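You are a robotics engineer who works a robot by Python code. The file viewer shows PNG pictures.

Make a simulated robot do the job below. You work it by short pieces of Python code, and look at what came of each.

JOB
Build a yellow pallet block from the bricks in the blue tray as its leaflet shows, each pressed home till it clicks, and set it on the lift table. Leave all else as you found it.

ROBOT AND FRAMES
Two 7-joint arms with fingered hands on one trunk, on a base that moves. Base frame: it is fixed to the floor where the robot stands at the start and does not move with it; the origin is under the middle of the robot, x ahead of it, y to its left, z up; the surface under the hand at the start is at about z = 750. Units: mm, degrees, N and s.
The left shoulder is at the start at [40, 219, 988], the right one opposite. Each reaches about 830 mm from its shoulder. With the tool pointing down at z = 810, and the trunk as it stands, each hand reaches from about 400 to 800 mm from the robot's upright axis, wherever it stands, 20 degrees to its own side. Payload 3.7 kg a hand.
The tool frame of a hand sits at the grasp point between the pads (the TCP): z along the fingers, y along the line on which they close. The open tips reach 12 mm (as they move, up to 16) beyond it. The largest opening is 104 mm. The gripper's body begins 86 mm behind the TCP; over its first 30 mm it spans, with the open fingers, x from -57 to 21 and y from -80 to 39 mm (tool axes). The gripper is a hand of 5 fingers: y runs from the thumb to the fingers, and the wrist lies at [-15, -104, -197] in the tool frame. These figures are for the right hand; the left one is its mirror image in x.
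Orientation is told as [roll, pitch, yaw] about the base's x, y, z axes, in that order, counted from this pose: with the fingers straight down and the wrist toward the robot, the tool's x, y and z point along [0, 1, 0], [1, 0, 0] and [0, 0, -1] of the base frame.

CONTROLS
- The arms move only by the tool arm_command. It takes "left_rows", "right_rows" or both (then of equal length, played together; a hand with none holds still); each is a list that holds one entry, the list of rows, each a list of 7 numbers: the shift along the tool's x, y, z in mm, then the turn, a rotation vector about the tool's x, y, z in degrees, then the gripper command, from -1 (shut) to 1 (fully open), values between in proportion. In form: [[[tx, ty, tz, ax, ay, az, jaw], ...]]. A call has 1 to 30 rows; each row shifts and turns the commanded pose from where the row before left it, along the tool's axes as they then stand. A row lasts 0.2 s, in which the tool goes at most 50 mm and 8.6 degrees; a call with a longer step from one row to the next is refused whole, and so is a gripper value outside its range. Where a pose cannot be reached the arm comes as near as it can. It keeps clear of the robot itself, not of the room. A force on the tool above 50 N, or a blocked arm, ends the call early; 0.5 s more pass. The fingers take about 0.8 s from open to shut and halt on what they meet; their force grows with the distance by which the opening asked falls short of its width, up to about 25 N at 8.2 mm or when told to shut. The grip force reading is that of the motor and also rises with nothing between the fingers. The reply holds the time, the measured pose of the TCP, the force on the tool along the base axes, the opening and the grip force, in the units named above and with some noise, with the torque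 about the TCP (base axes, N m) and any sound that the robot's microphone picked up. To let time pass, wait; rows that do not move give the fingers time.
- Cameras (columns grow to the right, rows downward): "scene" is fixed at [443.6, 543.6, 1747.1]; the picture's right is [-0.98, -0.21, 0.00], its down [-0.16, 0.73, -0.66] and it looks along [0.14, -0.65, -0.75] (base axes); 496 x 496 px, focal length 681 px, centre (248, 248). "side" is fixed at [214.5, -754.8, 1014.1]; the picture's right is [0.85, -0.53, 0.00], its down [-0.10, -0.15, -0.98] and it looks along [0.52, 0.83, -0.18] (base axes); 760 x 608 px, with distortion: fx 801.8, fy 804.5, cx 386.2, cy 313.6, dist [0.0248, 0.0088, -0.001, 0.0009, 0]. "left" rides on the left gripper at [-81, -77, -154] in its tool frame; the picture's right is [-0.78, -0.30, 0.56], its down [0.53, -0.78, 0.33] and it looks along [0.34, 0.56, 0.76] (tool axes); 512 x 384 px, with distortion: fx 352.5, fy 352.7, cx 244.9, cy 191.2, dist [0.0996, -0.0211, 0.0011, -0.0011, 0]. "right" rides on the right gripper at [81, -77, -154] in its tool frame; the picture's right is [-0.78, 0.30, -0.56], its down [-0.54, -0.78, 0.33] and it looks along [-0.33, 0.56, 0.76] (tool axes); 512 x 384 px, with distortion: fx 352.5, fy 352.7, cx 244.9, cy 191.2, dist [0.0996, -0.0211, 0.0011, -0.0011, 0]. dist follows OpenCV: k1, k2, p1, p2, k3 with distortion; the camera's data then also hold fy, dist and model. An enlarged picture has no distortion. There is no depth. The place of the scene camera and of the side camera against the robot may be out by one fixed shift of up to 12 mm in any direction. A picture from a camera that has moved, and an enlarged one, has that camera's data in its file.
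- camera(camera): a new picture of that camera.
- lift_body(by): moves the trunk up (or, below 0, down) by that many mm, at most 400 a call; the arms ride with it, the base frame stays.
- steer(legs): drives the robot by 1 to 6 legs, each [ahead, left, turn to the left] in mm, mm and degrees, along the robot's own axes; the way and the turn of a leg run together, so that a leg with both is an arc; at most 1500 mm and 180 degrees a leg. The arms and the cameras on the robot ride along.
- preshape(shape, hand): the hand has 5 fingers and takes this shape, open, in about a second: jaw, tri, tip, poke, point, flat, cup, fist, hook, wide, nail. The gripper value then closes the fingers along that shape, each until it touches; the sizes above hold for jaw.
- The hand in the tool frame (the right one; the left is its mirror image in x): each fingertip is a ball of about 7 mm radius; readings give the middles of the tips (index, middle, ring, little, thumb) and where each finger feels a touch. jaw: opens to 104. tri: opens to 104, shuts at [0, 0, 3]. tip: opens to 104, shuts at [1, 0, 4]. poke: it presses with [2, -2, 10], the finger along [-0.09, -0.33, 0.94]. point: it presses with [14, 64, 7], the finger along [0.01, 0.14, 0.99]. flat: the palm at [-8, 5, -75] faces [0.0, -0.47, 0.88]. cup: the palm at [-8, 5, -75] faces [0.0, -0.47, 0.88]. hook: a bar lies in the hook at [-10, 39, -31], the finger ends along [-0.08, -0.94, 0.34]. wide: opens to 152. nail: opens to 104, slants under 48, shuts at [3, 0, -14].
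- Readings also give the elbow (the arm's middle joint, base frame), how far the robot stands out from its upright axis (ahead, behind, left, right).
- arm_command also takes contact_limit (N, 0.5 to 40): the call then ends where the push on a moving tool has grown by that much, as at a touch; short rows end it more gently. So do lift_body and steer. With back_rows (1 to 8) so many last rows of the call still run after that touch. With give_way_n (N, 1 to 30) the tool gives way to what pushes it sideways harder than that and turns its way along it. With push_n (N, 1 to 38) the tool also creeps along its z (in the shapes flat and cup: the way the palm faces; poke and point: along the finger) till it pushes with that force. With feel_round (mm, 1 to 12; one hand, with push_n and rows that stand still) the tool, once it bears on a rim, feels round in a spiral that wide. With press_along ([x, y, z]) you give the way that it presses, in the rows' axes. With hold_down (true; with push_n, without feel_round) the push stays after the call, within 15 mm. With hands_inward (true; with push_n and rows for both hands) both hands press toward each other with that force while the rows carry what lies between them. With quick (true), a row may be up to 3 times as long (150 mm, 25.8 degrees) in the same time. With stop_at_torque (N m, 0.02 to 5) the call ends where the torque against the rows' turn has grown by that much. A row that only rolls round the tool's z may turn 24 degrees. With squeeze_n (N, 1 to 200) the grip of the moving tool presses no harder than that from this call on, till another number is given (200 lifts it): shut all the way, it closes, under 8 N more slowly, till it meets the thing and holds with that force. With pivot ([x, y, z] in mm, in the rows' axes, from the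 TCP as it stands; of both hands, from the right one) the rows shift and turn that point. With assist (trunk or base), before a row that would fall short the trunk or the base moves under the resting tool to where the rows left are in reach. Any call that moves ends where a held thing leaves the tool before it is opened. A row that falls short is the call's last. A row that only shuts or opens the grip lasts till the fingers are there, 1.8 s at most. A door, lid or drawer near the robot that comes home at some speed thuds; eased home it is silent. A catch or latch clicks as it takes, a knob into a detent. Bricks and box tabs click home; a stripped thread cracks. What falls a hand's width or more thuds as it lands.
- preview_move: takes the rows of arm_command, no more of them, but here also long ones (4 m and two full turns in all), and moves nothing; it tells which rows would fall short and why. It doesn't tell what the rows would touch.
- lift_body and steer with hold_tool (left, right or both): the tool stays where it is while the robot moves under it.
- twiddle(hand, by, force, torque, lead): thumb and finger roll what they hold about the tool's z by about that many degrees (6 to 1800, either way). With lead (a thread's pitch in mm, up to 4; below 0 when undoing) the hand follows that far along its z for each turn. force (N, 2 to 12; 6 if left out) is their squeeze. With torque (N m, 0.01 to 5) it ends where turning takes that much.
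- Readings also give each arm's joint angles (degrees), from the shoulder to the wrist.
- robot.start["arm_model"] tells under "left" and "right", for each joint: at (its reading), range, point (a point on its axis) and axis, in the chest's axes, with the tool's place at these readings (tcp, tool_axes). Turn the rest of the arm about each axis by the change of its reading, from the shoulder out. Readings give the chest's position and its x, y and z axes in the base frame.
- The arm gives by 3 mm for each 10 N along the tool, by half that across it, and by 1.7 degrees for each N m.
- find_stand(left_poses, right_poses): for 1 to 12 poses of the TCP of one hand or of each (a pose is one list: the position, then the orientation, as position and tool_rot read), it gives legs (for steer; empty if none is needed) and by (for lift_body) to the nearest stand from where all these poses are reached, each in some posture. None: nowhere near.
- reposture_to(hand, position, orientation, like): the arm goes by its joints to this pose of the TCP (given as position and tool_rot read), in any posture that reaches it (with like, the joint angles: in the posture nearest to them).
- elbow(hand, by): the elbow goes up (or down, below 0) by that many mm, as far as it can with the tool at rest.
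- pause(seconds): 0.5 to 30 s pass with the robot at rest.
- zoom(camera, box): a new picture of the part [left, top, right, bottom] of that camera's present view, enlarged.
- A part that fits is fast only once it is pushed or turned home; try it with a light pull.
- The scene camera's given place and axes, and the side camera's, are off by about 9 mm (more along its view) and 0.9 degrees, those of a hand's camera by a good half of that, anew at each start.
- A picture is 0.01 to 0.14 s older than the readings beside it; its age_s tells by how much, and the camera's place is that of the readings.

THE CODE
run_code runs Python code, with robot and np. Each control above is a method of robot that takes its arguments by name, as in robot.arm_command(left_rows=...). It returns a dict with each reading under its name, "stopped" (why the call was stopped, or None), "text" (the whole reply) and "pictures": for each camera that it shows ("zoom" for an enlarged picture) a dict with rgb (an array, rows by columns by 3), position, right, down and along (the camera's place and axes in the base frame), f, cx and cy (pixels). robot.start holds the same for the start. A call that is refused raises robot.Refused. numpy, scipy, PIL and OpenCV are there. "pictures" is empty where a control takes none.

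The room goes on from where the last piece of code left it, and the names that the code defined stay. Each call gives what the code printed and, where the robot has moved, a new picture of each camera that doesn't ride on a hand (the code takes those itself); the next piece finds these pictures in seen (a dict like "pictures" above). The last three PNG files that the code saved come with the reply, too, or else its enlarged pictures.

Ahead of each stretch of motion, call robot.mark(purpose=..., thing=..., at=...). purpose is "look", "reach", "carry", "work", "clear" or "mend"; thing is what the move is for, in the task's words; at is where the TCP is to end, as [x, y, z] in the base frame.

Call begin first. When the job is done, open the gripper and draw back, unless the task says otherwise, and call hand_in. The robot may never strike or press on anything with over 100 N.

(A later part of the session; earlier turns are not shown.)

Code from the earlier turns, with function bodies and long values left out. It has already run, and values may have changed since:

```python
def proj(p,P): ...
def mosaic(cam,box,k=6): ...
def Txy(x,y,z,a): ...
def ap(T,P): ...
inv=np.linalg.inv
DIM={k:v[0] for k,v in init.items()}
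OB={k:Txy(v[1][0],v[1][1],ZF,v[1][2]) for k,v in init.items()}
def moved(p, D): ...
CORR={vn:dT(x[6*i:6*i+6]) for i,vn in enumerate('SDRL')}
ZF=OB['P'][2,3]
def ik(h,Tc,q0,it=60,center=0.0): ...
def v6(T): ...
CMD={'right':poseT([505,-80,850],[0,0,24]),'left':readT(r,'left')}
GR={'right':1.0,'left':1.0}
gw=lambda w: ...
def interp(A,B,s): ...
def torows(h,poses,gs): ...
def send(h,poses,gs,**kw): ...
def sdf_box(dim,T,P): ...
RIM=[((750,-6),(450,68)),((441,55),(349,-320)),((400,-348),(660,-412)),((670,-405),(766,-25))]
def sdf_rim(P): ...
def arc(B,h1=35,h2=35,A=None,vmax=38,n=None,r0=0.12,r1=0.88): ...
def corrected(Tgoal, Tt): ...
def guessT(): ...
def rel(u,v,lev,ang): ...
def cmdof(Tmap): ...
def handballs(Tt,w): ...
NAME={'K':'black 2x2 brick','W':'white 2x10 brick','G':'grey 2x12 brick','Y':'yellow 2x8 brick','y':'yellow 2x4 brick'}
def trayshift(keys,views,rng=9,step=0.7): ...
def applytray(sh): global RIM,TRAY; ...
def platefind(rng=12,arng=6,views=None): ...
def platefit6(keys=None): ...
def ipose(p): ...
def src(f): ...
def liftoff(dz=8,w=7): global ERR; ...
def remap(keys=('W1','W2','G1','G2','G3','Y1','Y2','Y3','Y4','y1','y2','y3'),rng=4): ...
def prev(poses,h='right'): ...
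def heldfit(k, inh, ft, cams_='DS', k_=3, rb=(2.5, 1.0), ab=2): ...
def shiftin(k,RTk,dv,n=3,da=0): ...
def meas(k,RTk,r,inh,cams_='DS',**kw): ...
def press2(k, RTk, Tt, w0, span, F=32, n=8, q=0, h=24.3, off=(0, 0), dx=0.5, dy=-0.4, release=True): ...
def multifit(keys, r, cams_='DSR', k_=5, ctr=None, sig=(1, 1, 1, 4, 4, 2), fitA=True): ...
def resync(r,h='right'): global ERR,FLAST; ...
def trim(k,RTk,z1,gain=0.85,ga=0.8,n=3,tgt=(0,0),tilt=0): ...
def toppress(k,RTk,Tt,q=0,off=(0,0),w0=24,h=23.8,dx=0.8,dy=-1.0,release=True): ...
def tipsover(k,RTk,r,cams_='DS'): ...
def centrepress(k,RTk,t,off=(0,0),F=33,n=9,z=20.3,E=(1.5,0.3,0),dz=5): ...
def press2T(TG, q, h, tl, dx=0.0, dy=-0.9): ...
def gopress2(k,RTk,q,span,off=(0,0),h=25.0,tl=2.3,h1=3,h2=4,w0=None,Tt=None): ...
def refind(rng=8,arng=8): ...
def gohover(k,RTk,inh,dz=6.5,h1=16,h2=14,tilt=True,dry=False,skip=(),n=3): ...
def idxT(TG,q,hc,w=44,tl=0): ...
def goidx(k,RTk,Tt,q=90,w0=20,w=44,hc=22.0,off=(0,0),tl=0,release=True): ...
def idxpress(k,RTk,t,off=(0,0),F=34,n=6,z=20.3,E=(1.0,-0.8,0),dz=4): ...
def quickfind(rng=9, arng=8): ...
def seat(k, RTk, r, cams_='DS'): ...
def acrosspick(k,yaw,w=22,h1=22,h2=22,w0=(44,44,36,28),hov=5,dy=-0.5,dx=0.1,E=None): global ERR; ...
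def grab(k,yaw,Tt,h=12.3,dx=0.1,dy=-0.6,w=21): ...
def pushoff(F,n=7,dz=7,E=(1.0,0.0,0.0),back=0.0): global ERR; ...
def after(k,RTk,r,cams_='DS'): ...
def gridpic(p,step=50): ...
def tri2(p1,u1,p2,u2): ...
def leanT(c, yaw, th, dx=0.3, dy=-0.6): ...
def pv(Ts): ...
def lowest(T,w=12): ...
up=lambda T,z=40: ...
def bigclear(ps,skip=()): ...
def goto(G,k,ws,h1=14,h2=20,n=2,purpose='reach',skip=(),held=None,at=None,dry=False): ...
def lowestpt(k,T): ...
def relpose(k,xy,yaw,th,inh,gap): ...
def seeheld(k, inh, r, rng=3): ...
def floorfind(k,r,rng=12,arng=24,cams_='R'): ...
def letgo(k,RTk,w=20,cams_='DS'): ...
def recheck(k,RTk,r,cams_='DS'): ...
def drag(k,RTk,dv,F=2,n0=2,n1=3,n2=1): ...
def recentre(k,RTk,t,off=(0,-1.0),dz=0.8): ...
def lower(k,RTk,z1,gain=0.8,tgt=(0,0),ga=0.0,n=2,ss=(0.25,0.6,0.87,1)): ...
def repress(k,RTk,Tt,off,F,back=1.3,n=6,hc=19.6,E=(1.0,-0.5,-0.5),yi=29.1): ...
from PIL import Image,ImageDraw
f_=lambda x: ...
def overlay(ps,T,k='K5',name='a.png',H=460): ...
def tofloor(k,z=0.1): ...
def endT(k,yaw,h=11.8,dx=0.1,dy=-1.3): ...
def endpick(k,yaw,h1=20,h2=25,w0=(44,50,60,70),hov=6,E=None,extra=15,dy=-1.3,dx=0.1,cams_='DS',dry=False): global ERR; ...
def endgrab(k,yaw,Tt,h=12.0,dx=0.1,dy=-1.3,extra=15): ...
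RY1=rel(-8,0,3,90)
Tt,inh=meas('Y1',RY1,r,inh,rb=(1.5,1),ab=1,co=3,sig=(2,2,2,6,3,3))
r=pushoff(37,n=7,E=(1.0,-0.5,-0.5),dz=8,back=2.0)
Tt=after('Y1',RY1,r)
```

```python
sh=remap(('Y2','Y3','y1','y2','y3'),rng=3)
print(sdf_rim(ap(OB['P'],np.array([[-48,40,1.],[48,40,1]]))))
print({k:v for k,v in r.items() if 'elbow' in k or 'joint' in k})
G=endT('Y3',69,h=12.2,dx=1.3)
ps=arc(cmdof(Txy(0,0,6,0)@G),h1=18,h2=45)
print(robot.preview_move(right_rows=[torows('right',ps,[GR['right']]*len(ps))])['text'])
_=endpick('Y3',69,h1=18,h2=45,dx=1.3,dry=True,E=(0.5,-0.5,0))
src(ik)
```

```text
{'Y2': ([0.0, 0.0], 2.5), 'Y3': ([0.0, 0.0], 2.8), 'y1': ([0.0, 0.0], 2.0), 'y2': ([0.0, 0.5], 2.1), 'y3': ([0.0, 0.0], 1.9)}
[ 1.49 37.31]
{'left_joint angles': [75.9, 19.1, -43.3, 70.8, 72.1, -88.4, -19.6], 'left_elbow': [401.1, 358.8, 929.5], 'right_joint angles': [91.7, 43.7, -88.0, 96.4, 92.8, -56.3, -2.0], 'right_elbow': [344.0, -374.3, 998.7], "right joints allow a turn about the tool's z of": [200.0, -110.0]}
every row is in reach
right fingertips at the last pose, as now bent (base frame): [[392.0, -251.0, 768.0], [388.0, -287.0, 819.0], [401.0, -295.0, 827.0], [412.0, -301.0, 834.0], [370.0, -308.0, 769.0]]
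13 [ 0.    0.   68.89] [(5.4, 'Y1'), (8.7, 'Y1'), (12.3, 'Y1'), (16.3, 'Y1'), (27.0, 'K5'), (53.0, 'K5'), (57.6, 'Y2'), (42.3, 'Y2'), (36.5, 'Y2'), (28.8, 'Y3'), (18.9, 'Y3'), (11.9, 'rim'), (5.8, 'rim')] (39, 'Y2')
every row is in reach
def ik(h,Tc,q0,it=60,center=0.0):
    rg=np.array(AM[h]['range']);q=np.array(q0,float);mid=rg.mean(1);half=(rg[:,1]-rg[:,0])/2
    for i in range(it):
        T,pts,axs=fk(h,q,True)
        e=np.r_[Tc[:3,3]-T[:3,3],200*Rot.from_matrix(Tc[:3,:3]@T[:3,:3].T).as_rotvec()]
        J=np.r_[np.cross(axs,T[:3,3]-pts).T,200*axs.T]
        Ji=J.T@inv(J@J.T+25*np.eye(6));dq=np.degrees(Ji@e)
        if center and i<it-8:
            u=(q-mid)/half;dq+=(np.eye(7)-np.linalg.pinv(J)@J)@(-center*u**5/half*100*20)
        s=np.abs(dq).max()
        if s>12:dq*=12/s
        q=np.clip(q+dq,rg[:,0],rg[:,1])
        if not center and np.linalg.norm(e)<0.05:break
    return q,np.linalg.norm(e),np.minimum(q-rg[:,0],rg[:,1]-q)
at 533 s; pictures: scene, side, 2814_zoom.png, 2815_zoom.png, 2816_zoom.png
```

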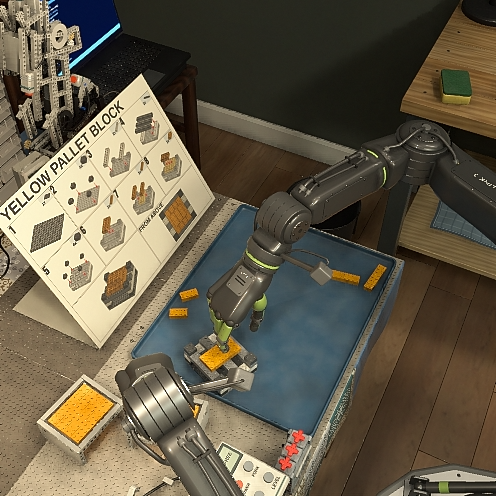

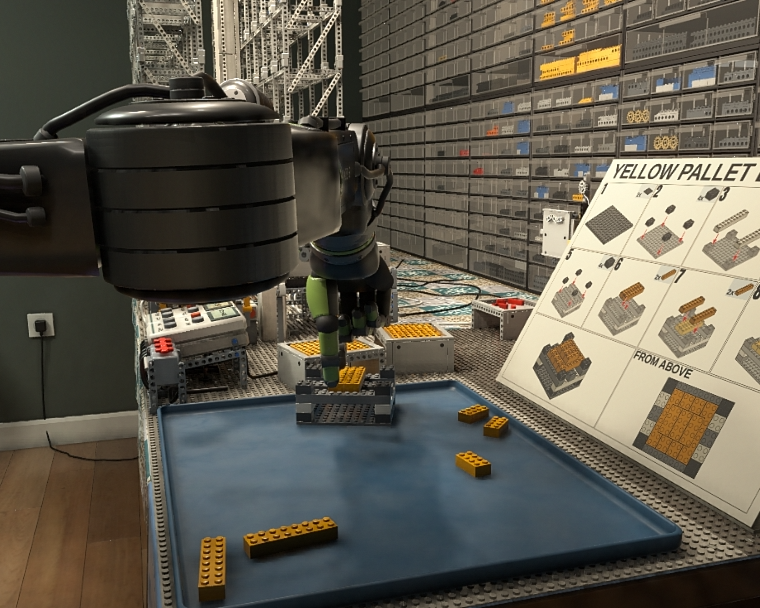

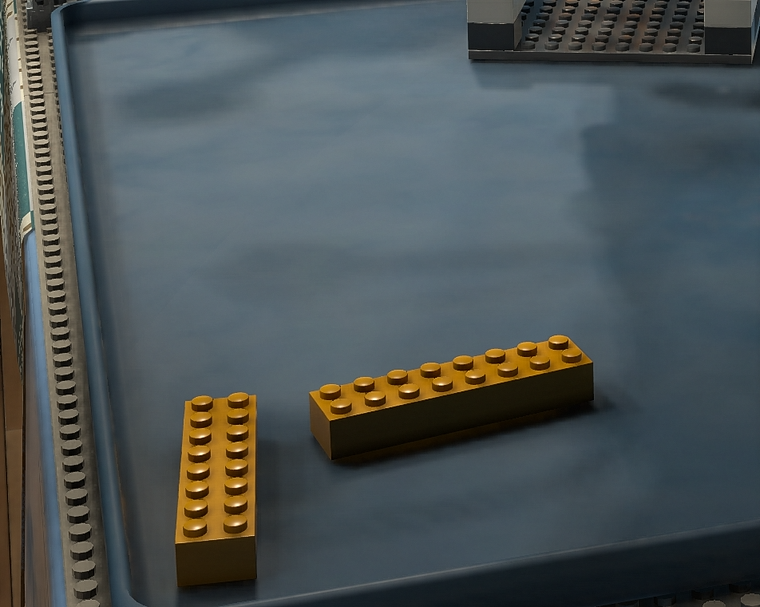

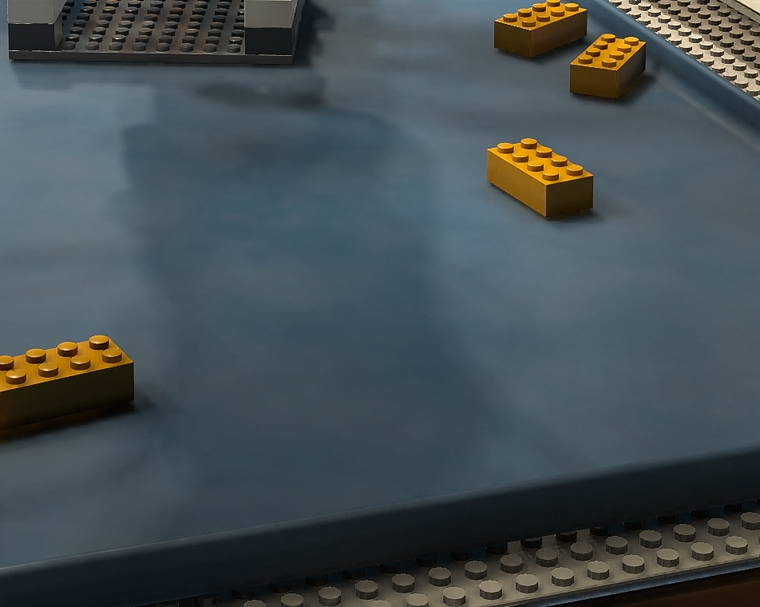

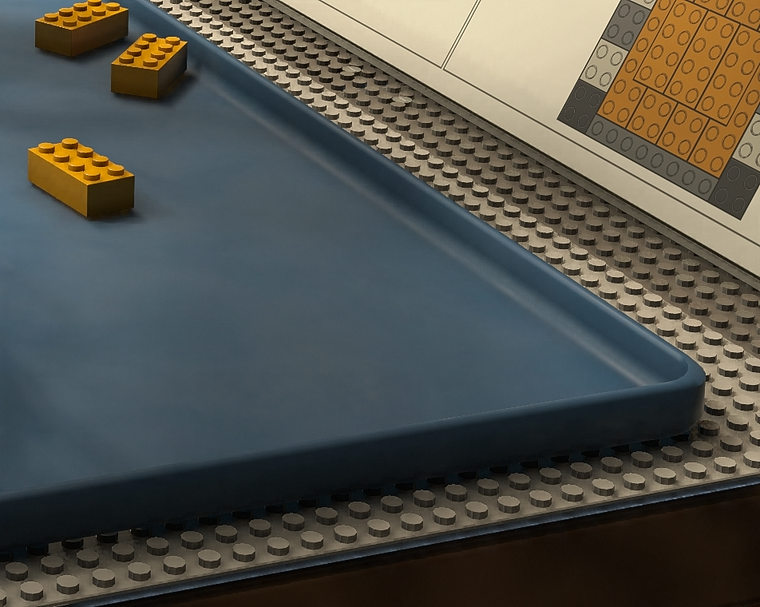

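```python
RY3=rel(-24,0,3,90)
r,Tt=endpick('Y3',69,h1=18,h2=45,dx=2.0,hov=9,E=(0.5,-0.5,0),w0=(44,44,50,60,70))
print(r['right_elbow'])
```

```text
13 [ 0.    0.   68.89] [(5.4, 'Y1'), (8.8, 'Y1'), (12.5, 'Y1'), (17.3, 'Y1'), (30.9, 'K5'), (54.2, 'K5'), (58.8, 'Y2'), (44.2, 'Y2'), (38.8, 'Y2'), (31.2, 'Y3'), (21.4, 'Y3'), (14.3, 'rim'), (7.5, 'rim')] (42, 'Y2')
every row is in reach
t 536.5 pos [383.9, -280.8, 775.6] rot [-0.1, -0.1, 68.5] F [-1.0, 0.4, -0.4] Tq [-0.01, 0.01, -0.02] w 83.1 gf 0.1 stopped: None
    {'left_mean force': [-0.29, -0.34, 0.0], 'right_mean force': [0.05, 0.26, -0.17], "right joints allow a turn about the tool's z of": [60.0, -160.0]}
[[0.3, 45.7, 4.6], [-9.0, -4.5, -47.3], [-25.3, -7.5, -54.6], [-36.0, -8.4, -61.9], [0.5, -47.9, 3.2]]
[('R', 'Y3', 432, 467, 0.24), ('D', 'Y3', 14, 14, 0.44), ('S', 'Y3', 285, 299, 0.19)]
Y3 moved [ 0.09 -0.23  0.    0.    0.    0.16]
 tool [ 384.98 -281.    774.76] [ 0.08 -0.14 68.62]  minus cmd [ 2.72 -0.09  0.16] [ 0.08 -0.14 -0.27]
tips in brick [[48.1, -3.7, 16.9], [-45.5, -2.8, 18.0]] TCP over floor 21.36
[86.3, -485.2, 996.3]
at 537 s; pictures: scene, side, a.png
```

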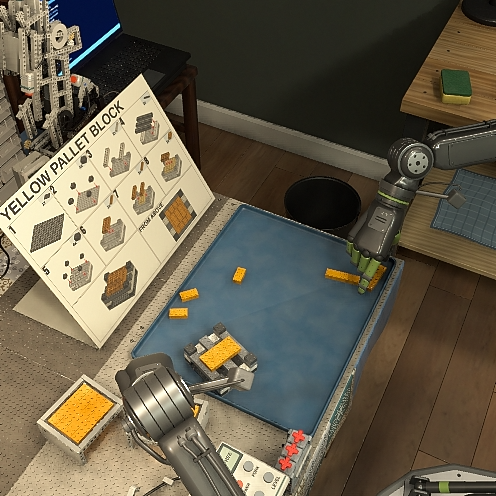

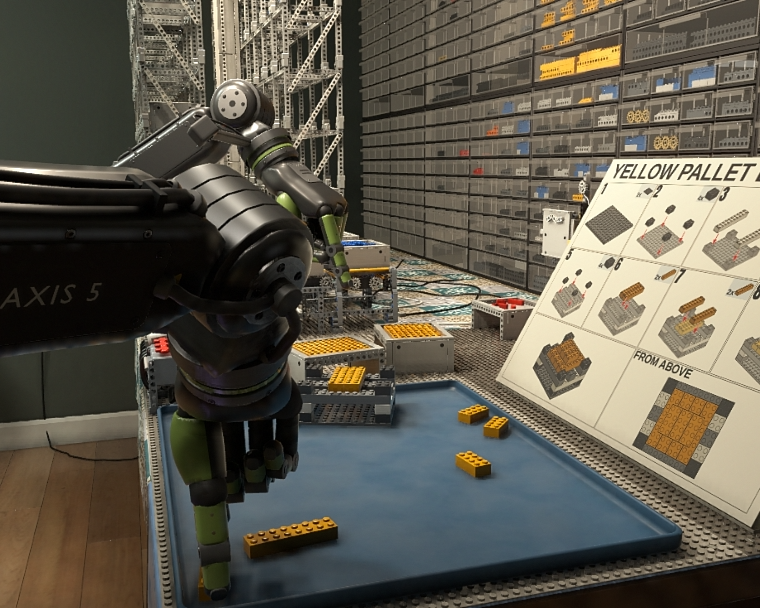

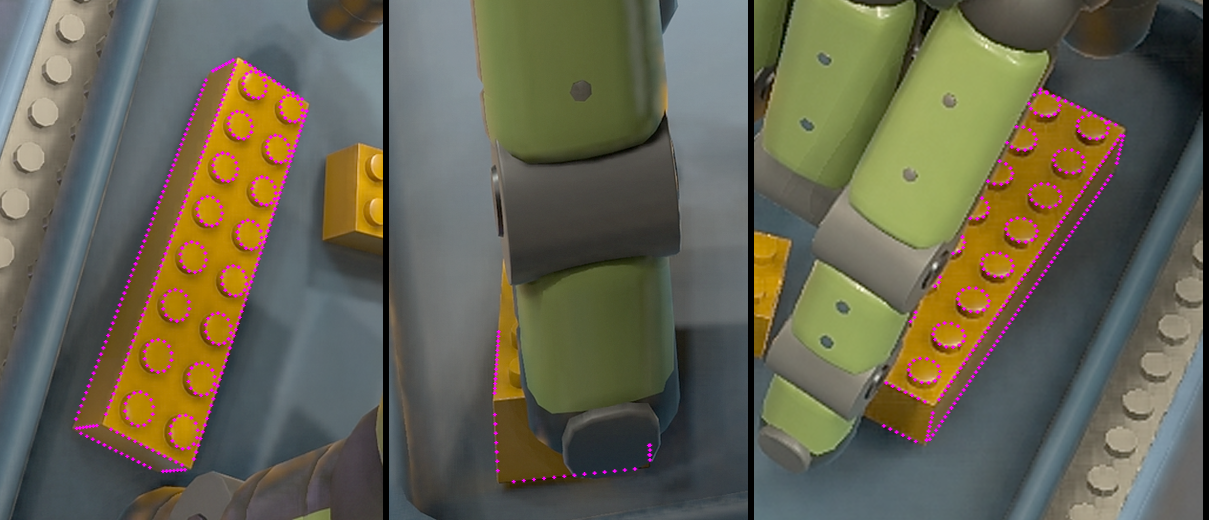

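```python
pS=moved(mosaic('scene',[360,240,415,300],6),CORR['S']);pD=moved(mosaic('side',[150,520,290,608],5),CORR['D'])
def dotsw(p,Ps,cols,sc=1):
    im=Image.fromarray((255*(np.ascontiguousarray(p['rgb'])/255.)**0.6).astype(np.uint8));im=im.resize((int(im.width*sc),int(im.height*sc)),Image.BICUBIC);d=ImageDraw.Draw(im)
    for P,c in zip(Ps,cols):
        for q in (proj(p,np.array(P,float))+.5)*sc: d.ellipse([q[0]-2,q[1]-2,q[0]+2,q[1]+2],fill=c)
    return im
def seg(a,b,z,s0=0,s1=1,n=40): return np.c_[np.outer(np.linspace(s0,s1,n),np.subtract(b,a))+a,np.full(n,z)]
L1=seg(*RIM[1],ZF+10,0.8,1.05);L2=seg(*RIM[2],ZF+10,-0.22,0.2)
dotsw(pS,[L1,L2],['red','lime'],2.4).save('a.png');dotsw(pD,[L1,L2],['red','lime'],1.3).save('b.png')
import dis
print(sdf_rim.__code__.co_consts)
```

```text
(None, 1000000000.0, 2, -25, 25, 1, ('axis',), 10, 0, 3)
at 537 s; pictures: a.png, b.png
```

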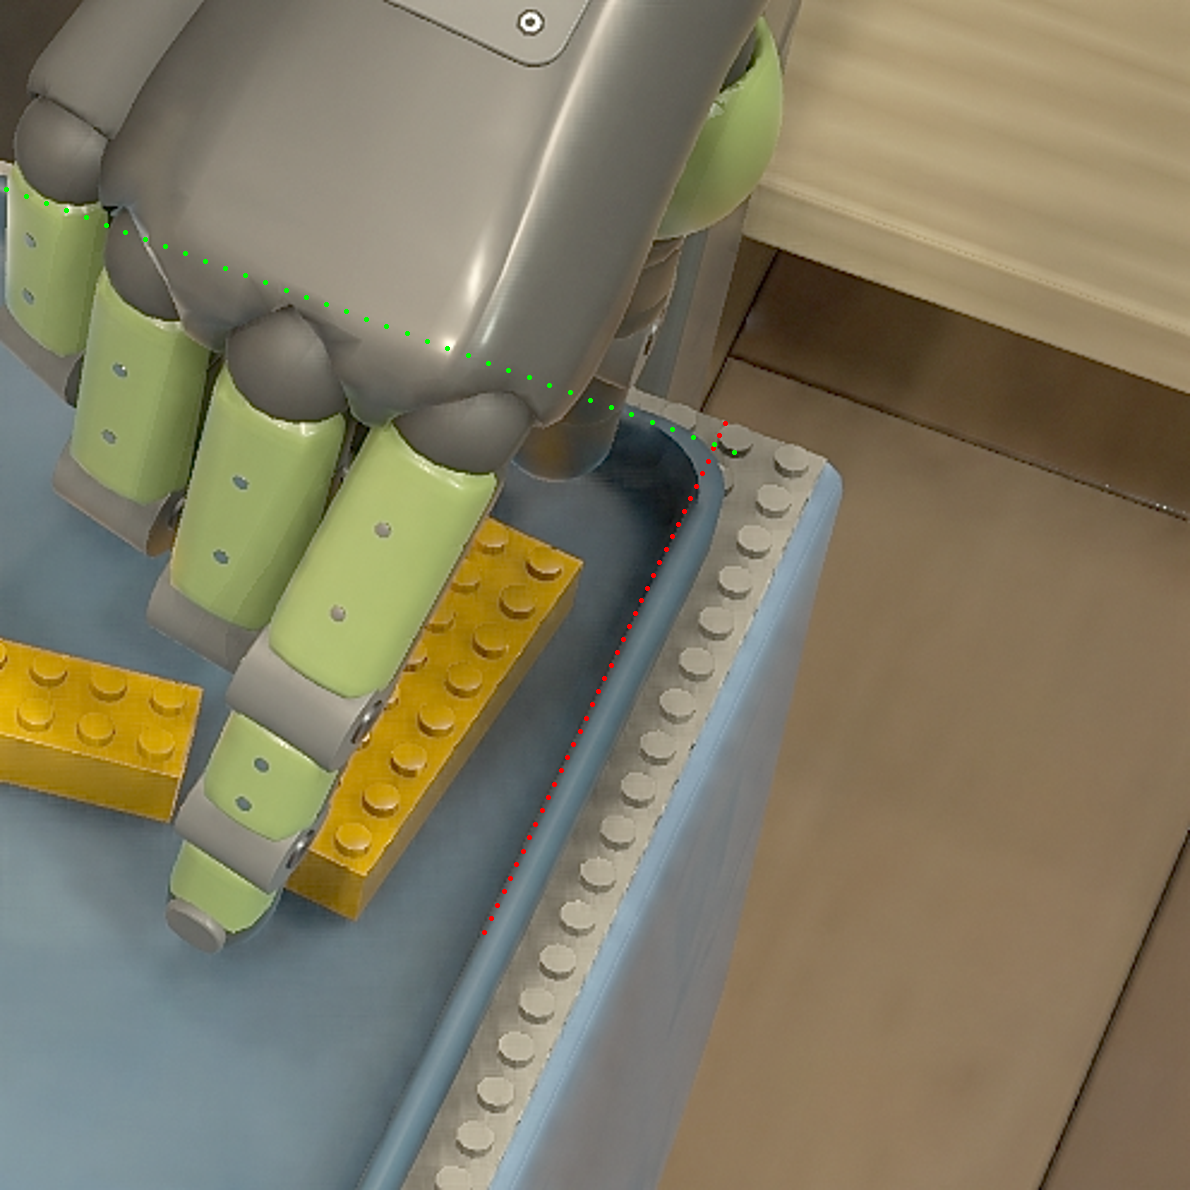

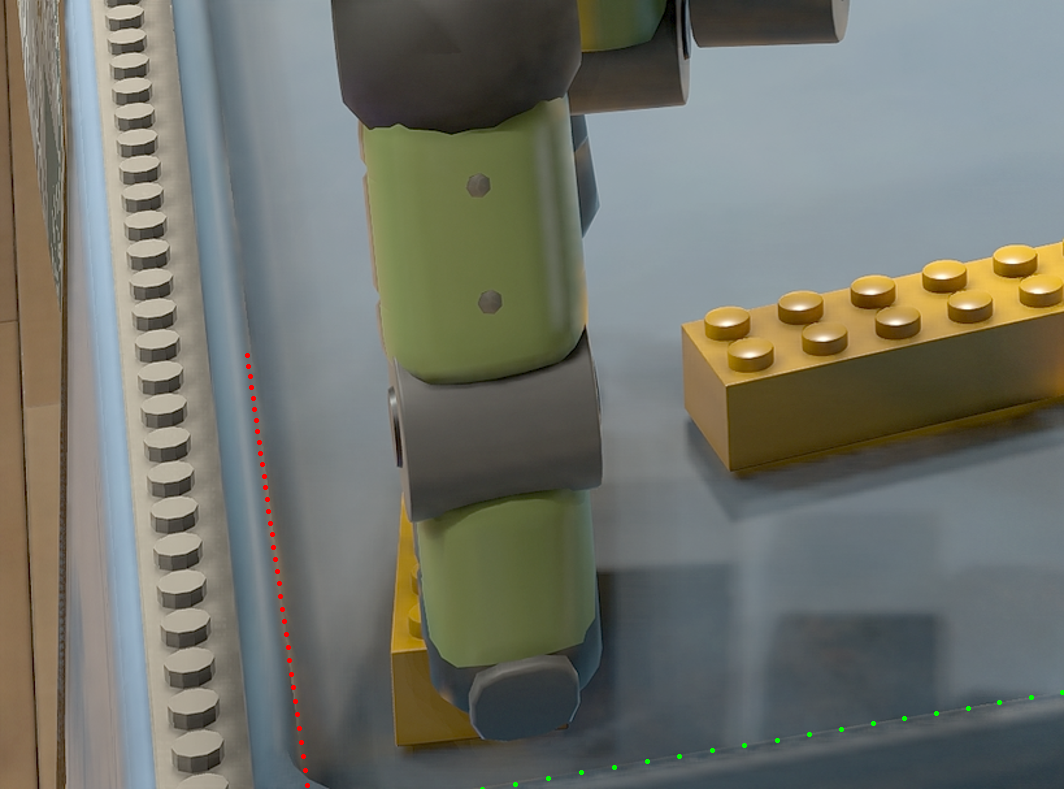

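```python
a,b=np.array(RIM[2][0]),np.array(RIM[2][1]);RIM[2]=(tuple(a+(b-a)*-0.2),tuple(b))
for w,dy in ((79,-1.3),(76,-1.3),(74,-1.3),(74,-2.8),(76,-3.8),(78,-4.8),(73,-2.5)):
    G=endT('Y3',69,h=12.3,dx=1.3,dy=dy);S,R=handballs(G,w);th=ap(inv(G),S)[:,1]<-20;ix=ap(inv(G),S)[:,1]>20
    d=sdf_box(DIM['Y3'],OB['Y3'],S)-R
    print(w,dy,'thumb-brick',d[th].min().round(1),'index-brick',d[ix].min().round(1),'rim',(sdf_rim(S)-R).min().round(1))
```

```text
79 -1.3 thumb-brick 6.1 index-brick 8.9 rim -2.4
76 -1.3 thumb-brick 4.6 index-brick 7.4 rim -0.9
74 -1.3 thumb-brick 3.6 index-brick 6.4 rim 0.1
74 -2.8 thumb-brick 2.1 index-brick 7.9 rim 1.6
76 -3.8 thumb-brick 2.1 index-brick 9.9 rim 1.6
78 -4.8 thumb-brick 2.1 index-brick 11.9 rim 1.6
73 -2.5 thumb-brick 1.9 index-brick 7.1 rim 1.8
at 537 s; pictures: none, as the robot has not moved
```

```python
G=endT('Y3',69,h=12.4,dx=1.3,dy=-2.9);A=CMD['right'];B=corrected(G,Tt)
U=B.copy();U[2,3]=A[2,3]-0.5
robot.mark(purpose='reach',thing=NAME['Y'],at=G[:3,3].tolist())
r=send('right',[U,U]+[interp(U,B,s) for s in (0.4,0.85,1)]+[B,B],[gw(73)]*6+[gw(50)],squeeze_n=3);print(r['right_fingertips'])
Tt,inh=heldfit('Y3',inv(guessT())@OB['Y3'],r['right_fingertips'],ab=2,k_=3,rb=(3,1.5))
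```

```text
t 538.7 pos [381.5, -279.5, 766.7] rot [-0.2, 0.2, 68.9] F [0.2, -0.4, -0.1] Tq [-0.01, -0.03, 0.03] w 63.6 gf 3.3 stopped: None
    {'left_mean force': [0.08, -0.06, -0.24], 'right_mean force': [-0.07, -0.08, 0.06], 'right_touch': [[-0.3, 31.5, 3.5], None, None, None, [0.3, -31.7, 4.3]], "right joints allow a turn about the tool's z of": [50.0, -160.0]}
[[-0.3, 36.7, 3.9], [-8.7, -4.2, -50.3], [-25.2, -6.5, -57.6], [-36.1, -8.2, -64.8], [0.2, -39.2, 3.3]]
[('R', 'Y3', 393, 428, 0.2)]
in hand [ 1.06 -0.17 12.71  0.22 -0.62 -0.21]  tips in brick [[36.8, -1.6, 8.9], [-39.1, -0.8, 9.3]]
at 539 s; pictures: scene, side, a.png
```

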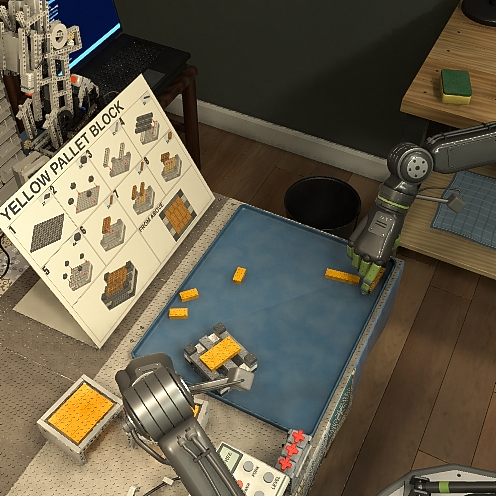

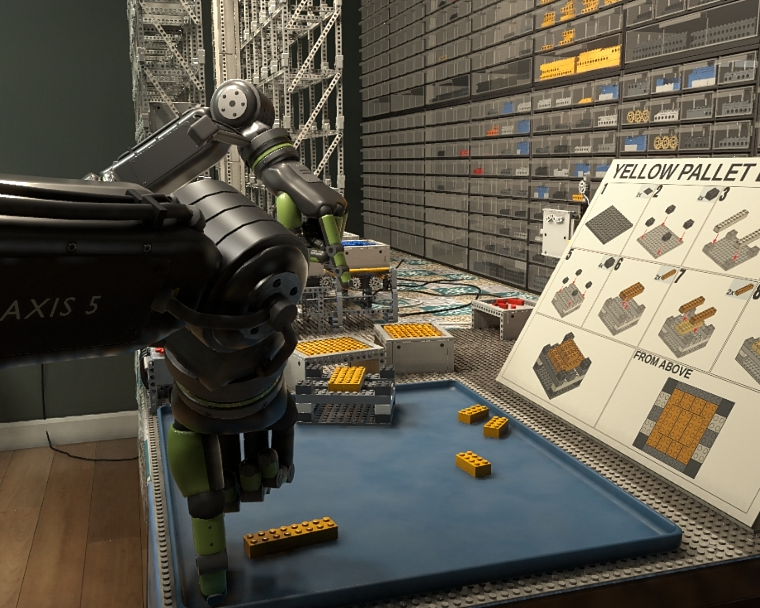

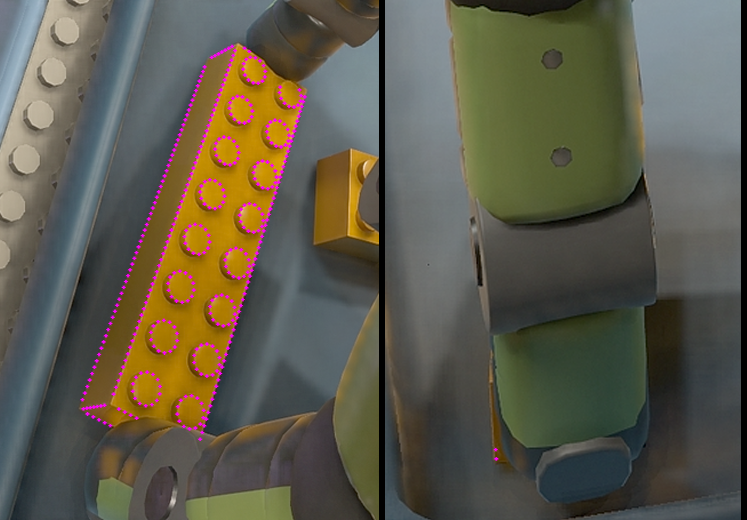

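```python
WH=62;ERR=np.array([0.3,-1.5,0.3])
r=gohover('Y3',RY3,inh,dz=15.5,h1=55,h2=22,tilt=False)
Tt,inh=meas('Y3',RY3,r,inh,rb=(2.5,1.5),ab=1.5,co=4.5,sig=(2,2,2,8,4,3))
```

```text
15 [ 0.    0.   53.62] [(4.8, 'rim'), (5.3, 'rim'), (10.1, 'rim'), (20.4, 'Y2'), (30.6, 'Y2'), (38.9, 'Y2'), (51.4, 'Y2'), (73.2, 'Y2'), (51.7, 'K5'), (26.8, 'K5'), (20.5, 'K5'), (18.1, 'K5'), (12.3, 'K8'), (8.3, 'K8'), (4.0, 'K8')]
every row is in reach
t 543.2 pos [600.8, -20.1, 815.2] rot [0.0, -0.1, 53.5] F [0.3, -0.1, -0.6] Tq [-0.02, 0.01, -0.06] w 63.0 gf 2.6 stopped: None
    {'left_mean force': [-0.16, 0.1, -0.16], 'right_mean force': [0.2, 0.22, -0.19], 'right_touch': [[0.1, 31.1, 3.3], None, None, None, [1.6, -31.6, 3.7]], "right joints allow a turn about the tool's z of": [180.0, -100.0]}
[[-0.3, 36.7, 3.9], [-9.2, -2.7, -53.3], [-25.2, -5.8, -60.0], [-35.9, -7.0, -65.6], [0.5, -39.1, 3.2]]
plate moved [-0.02 -0.01 -0.01]
 tool [601.58 -20.18 814.51] [ 0.08 -0.19 53.54]  minus cmd [ 1.43 -0.96  1.22] [ 0.08 -0.19 -0.08]
[('R', 'Y3', 396, 425, 0.22), ('D', 'Y3', 184, 195, 0.27), ('S', 'Y3', 383, 418, 0.24)]
in hand [ 1.01 -0.03 13.27 -0.17 -0.49  0.19]  tips in brick [[36.8, -1.3, 9.3], [-39.0, -0.7, 10.2]]
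OFFSET [ 1.28 -0.65 15.83 -0.41 -0.39 -0.48]
at 543 s; pictures: scene, side, a.png
```

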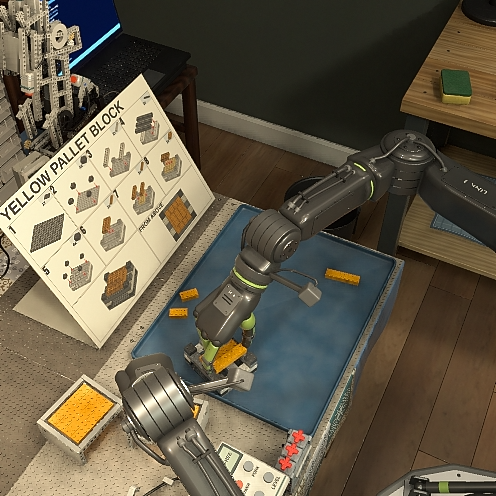

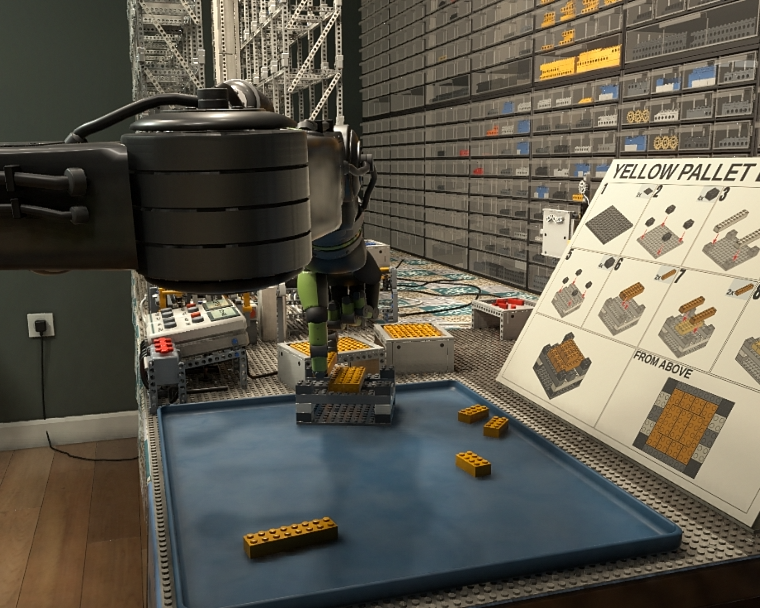

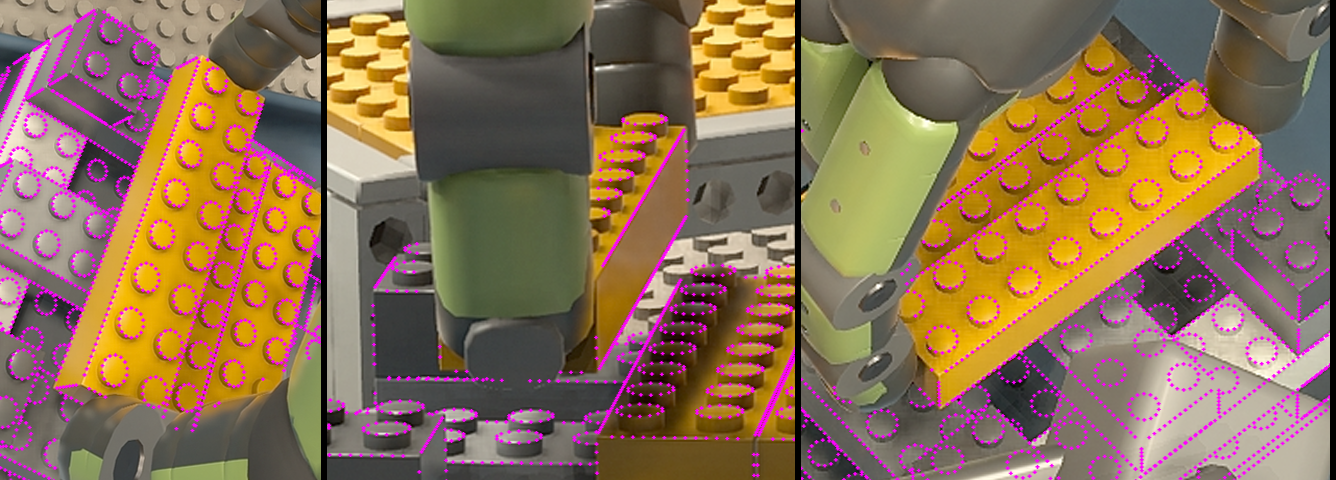

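```python
r=lower('Y3',RY3,10.3,gain=0.8,ga=0.9)
Tt,inh=meas('Y3',RY3,r,inh,rb=(1.5,1),ab=1,co=3.5,sig=(2,2,2,6,3,3))
```

```text
t 544.4 pos [600.5, -19.1, 809.5] rot [0.2, -0.1, 54.0] F [0.1, 0.3, 0.4] Tq [0.02, 0.02, 0.02] w 63.0 gf 3.5 stopped: None
    {'left_mean force': [-0.42, -0.03, 0.36], 'right_mean force': [-0.75, 0.02, 0.15], 'right_touch': [[0.3, 31.2, 4.0], None, None, None, [1.2, -32.2, 4.4]], "right joints allow a turn about the tool's z of": [170.0, -100.0]}
plate moved [ 0.01  0.   -0.  ]
 tool [601.34 -19.29 808.98] [ 0.16 -0.16 54.02]  minus cmd [2.22 0.44 1.22] [ 0.16 -0.16 -0.03]
[('R', 'Y3', 403, 425, 0.23), ('D', 'Y3', 187, 192, 0.3), ('S', 'Y3', 387, 419, 0.25)]
in hand [ 1.03 -0.04 13.26 -0.22 -0.41  0.17]  tips in brick [[36.8, -1.3, 9.2], [-39.0, -0.7, 10.2]]
OFFSET [ 1.83  0.11 10.31 -0.24 -0.41  0.02]
at 544 s; pictures: scene, side, a.png
```

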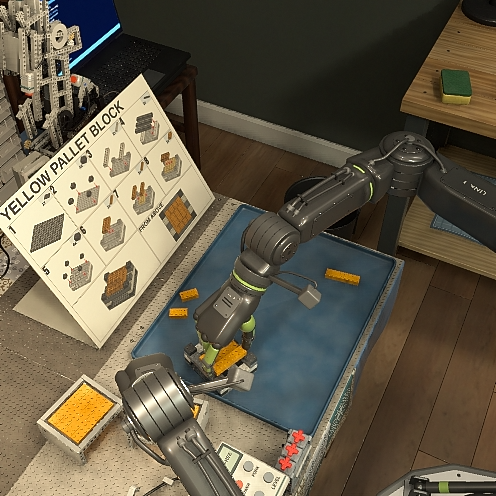

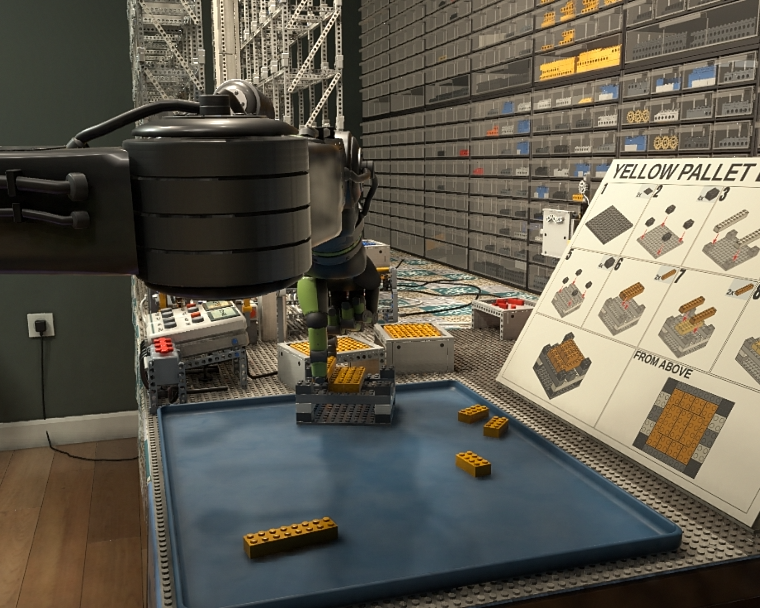

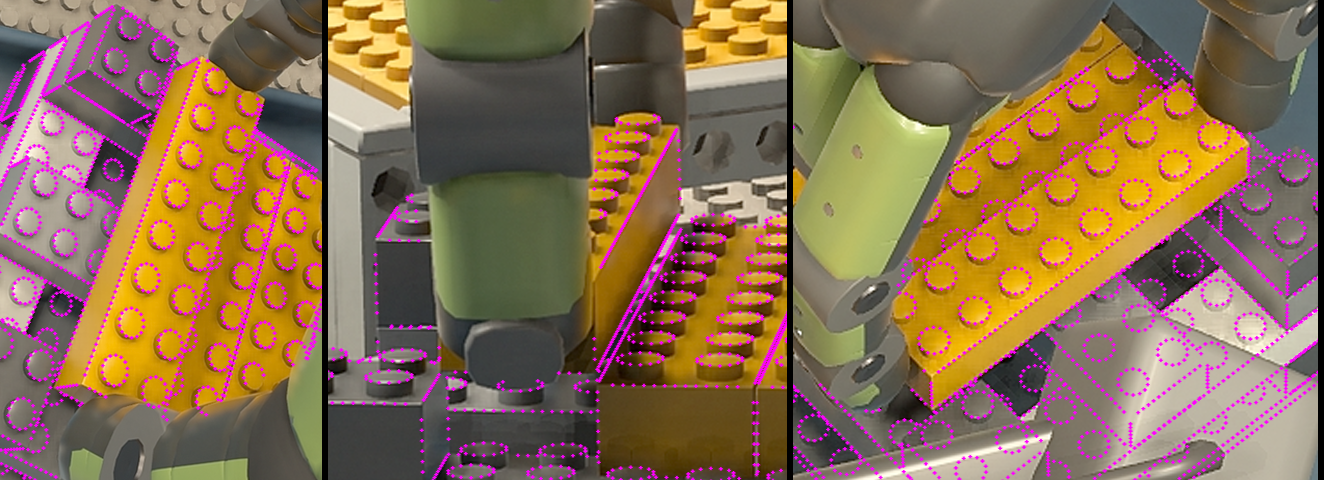

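```python
def slotdown(k,RTk,z1,gx=0.75,dy=0.0,lim=4):
    TG=OB['P']@RTk;o=v6(inv(TG)@OB[k]);A=CMD['right'];dz=z1-o[2];ps=[]
    for sz,sx in ((0.17,0),(0.4,0.1),(0.7,0.6),(0.92,1),(1,1),(1,1),(1,1)):
        ps.append(Txy(*(TG[:3,:3]@np.array([-gx*o[0]*sx,dy,dz*sz])),0)@A)
    robot.mark(purpose='carry',thing=NAME[k[0]],at=ps[-1][:3,3].tolist())
    return send('right',ps,GR['right'])
r=slotdown('Y3',RY3,2.6)
Tt,inh=meas('Y3',RY3,r,inh,rb=(1.5,2),ab=1,co=3.5,sig=(2,2,3,8,3,3))
```

```text
t 545.9 pos [598.3, -21.2, 802.3] rot [0.2, 0.0, 54.0] F [-1.6, -0.2, 0.0] Tq [-0.01, -0.01, -0.02] w 63.0 gf 2.7 stopped: None
    {'left_mean force': [0.12, -0.04, 0.52], 'right_mean force': [-0.7, 0.06, 0.08], 'right_touch': [[0.9, 30.8, 3.9], None, None, None, [0.4, -32.0, 4.3]], "right joints allow a turn about the tool's z of": [160.0, -100.0]}
plate moved [ 0.52 -0.15  0.13]
 tool [600.39 -22.14 801.86] [ 0.16 -0.13 53.99]  minus cmd [ 2.07 -1.29  1.8 ] [ 0.16 -0.13 -0.06]
[('R', 'Y3', 372, 403, 0.23), ('D', 'Y3', 119, 127, 0.23), ('S', 'Y3', 344, 396, 0.26)]
in hand [ 1.09 -0.05 13.31 -0.19  0.19  0.06]  tips in brick [[36.8, -1.3, 9.3], [-39.0, -0.6, 10.2]]
OFFSET [-0.83 -0.21  3.13  0.34 -0.34 -0.03]
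at 546 s; pictures: scene, side, a.png
```

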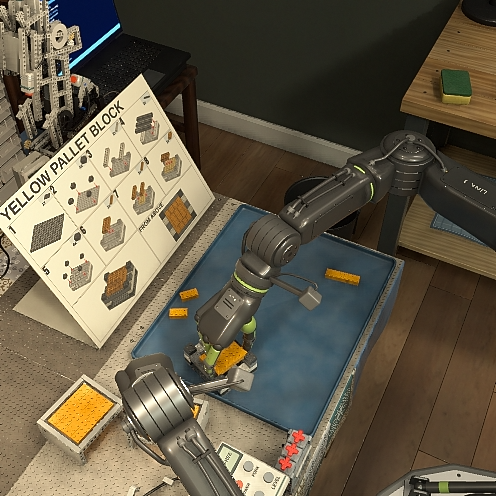

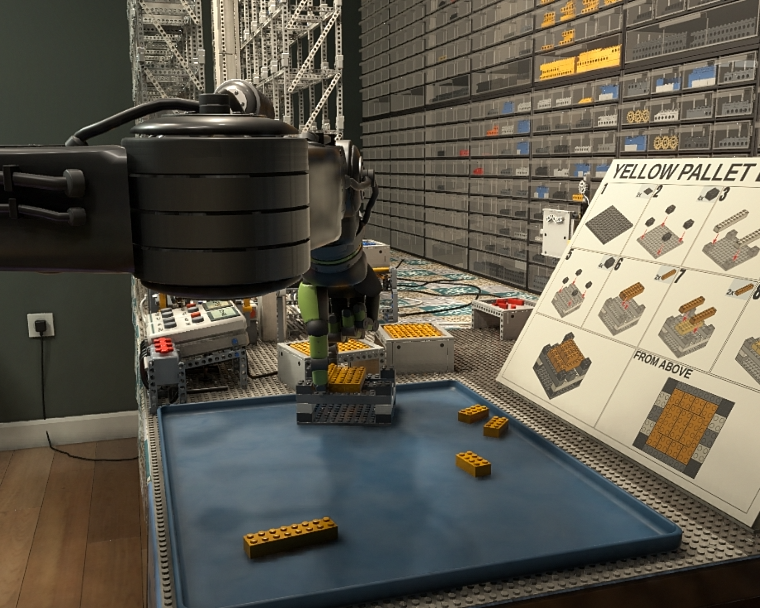

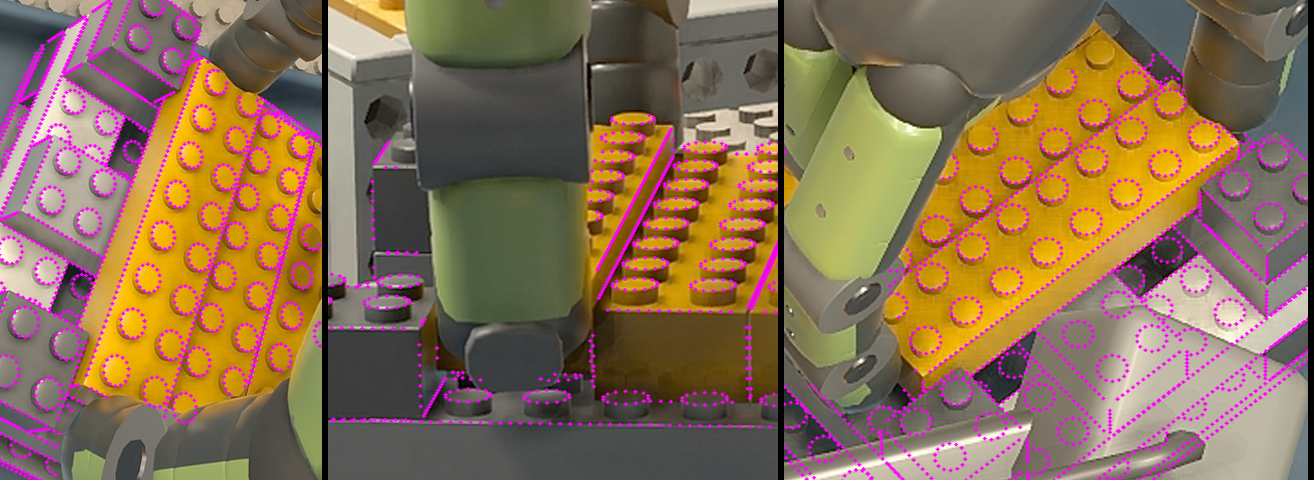

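```python
r=shiftin('Y3',RY3,(0.4,0.3,-1.8))
Tt,inh=meas('Y3',RY3,r,inh,rb=(1.5,1),ab=1,co=3,sig=(2,2,2,6,3,3))
```

```text
t 546.6 pos [600.5, -19.5, 800.5] rot [0.2, 0.0, 54.0] F [-0.3, -0.6, 0.5] Tq [0.01, 0.01, -0.02] w 63.0 gf 3.2 stopped: None
    {'left_mean force': [-0.07, 0.27, -0.15], 'right_mean force': [-0.55, -0.38, 0.48], 'right_touch': [[-0.8, 31.4, 4.2], None, None, None, [0.2, -32.8, 4.5]], "right joints allow a turn about the tool's z of": [160.0, -100.0]}
plate moved [0.08 0.18 0.09]
 tool [601.06 -20.84 800.01] [ 0.17 -0.12 53.99]  minus cmd [ 2.75 -0.5   1.76] [ 0.17 -0.12 -0.07]
[('R', 'Y3', 366, 394, 0.17), ('D', 'Y3', 114, 120, 0.15), ('S', 'Y3', 336, 390, 0.25)]
in hand [ 0.94 -0.5  13.17  0.06  0.65 -0.05]  tips in brick [[36.8, -1.2, 9.2], [-38.2, -0.9, 10.6]]
OFFSET [ 0.01 -0.07  1.44  0.82 -0.08 -0.01]
at 547 s; pictures: scene, side, a.png
```

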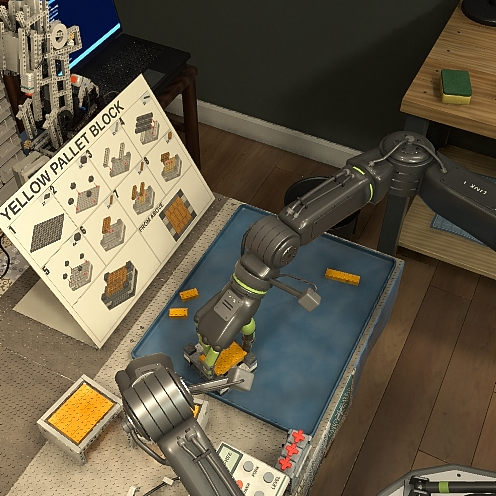

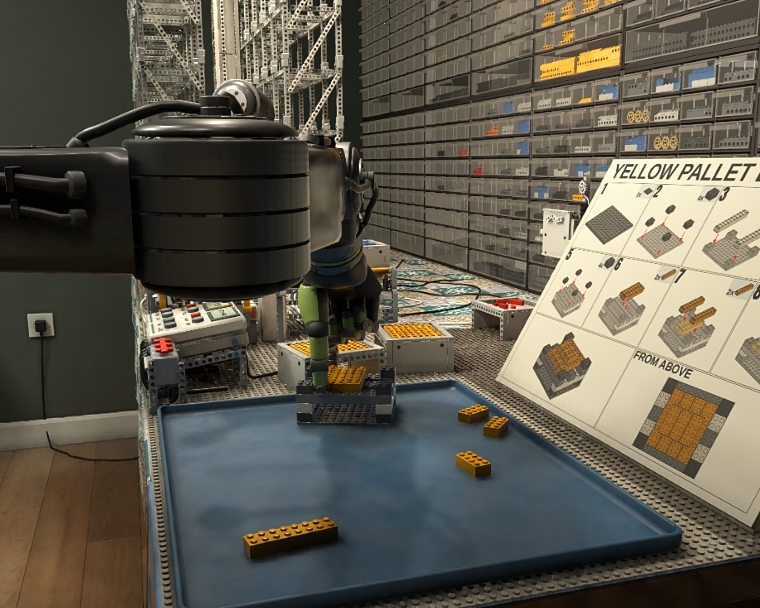

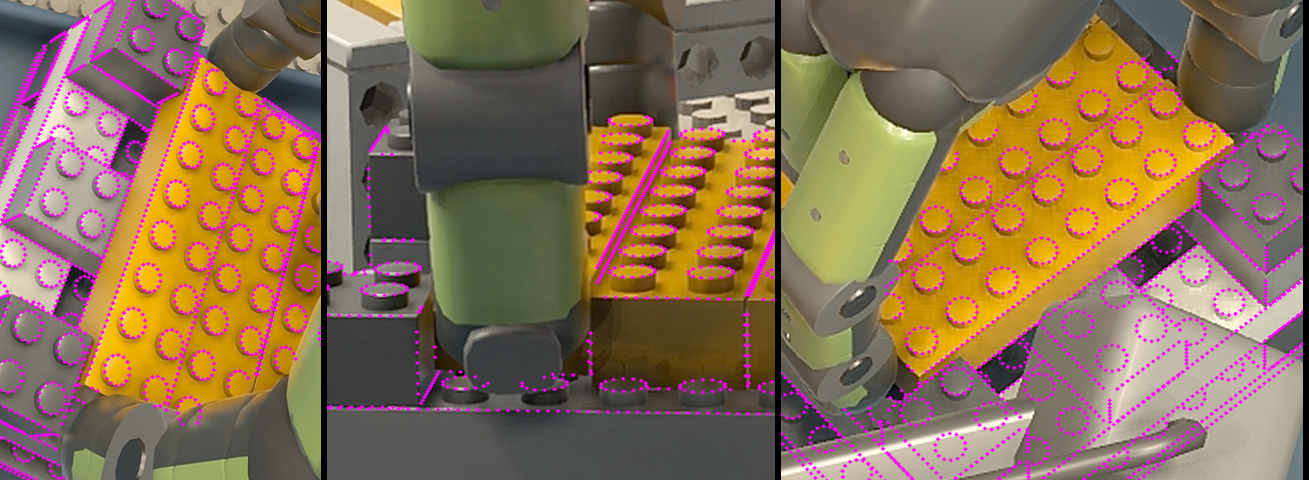

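```python
r=goidx('Y3',RY3,Tt,q=0,w0=72,off=(-1.5,-1.8),hc=22.5)
Tt,t=recheck('Y3',RY3,r)
```

```text
t 547.9 pos [600.8, -19.3, 800.5] rot [0.2, -0.1, 54.0] F [0.6, -0.4, 0.2] Tq [-0.01, -0.02, 0.03] w 74.3 gf 0.1 stopped: None
    {'left_mean force': [0.36, 0.05, 0.12], 'right_mean force': [-0.24, -0.02, 0.28], "right joints allow a turn about the tool's z of": [160.0, -100.0]}
t 549.8 pos [581.6, -45.9, 810.6] rot [-0.2, 0.2, 53.9] F [0.4, 0.0, -0.3] Tq [0.04, 0.02, 0.0] w 41.5 gf 0.1 stopped: None
    {"right joints allow a turn about the tool's z of": [190.0, -150.0]}
[[0.1, 27.3, 4.5], [-8.4, -3.6, -47.6], [-25.0, -7.0, -55.7], [-36.3, -8.2, -62.2], [-0.4, -29.4, 2.8]]
plate moved [0.06 0.33 0.04]
 tool [582.57 -46.89 810.69] [-0.16  0.14 54.  ]  minus cmd [ 1.94 -0.87  0.63] [ 0.    0.   -0.12]
[('R', 'Y3', 319, 354, 0.21), ('D', 'Y3', 136, 149, 0.23), ('S', 'Y3', 330, 391, 0.22)]
in hand [ 1.35 31.86 23.75 -0.29  1.1  -0.11]  tips in brick [[-4.5, -0.9, 19.3], [-61.2, -1.2, 21.3]]
BRICK [ 0.03 -0.05  1.45  0.92 -0.16  0.03] TIPS [[-4.5, -1.2, 20.7], [-61.2, -1.6, 22.6]]
at 550 s; pictures: scene, side, a.png
```

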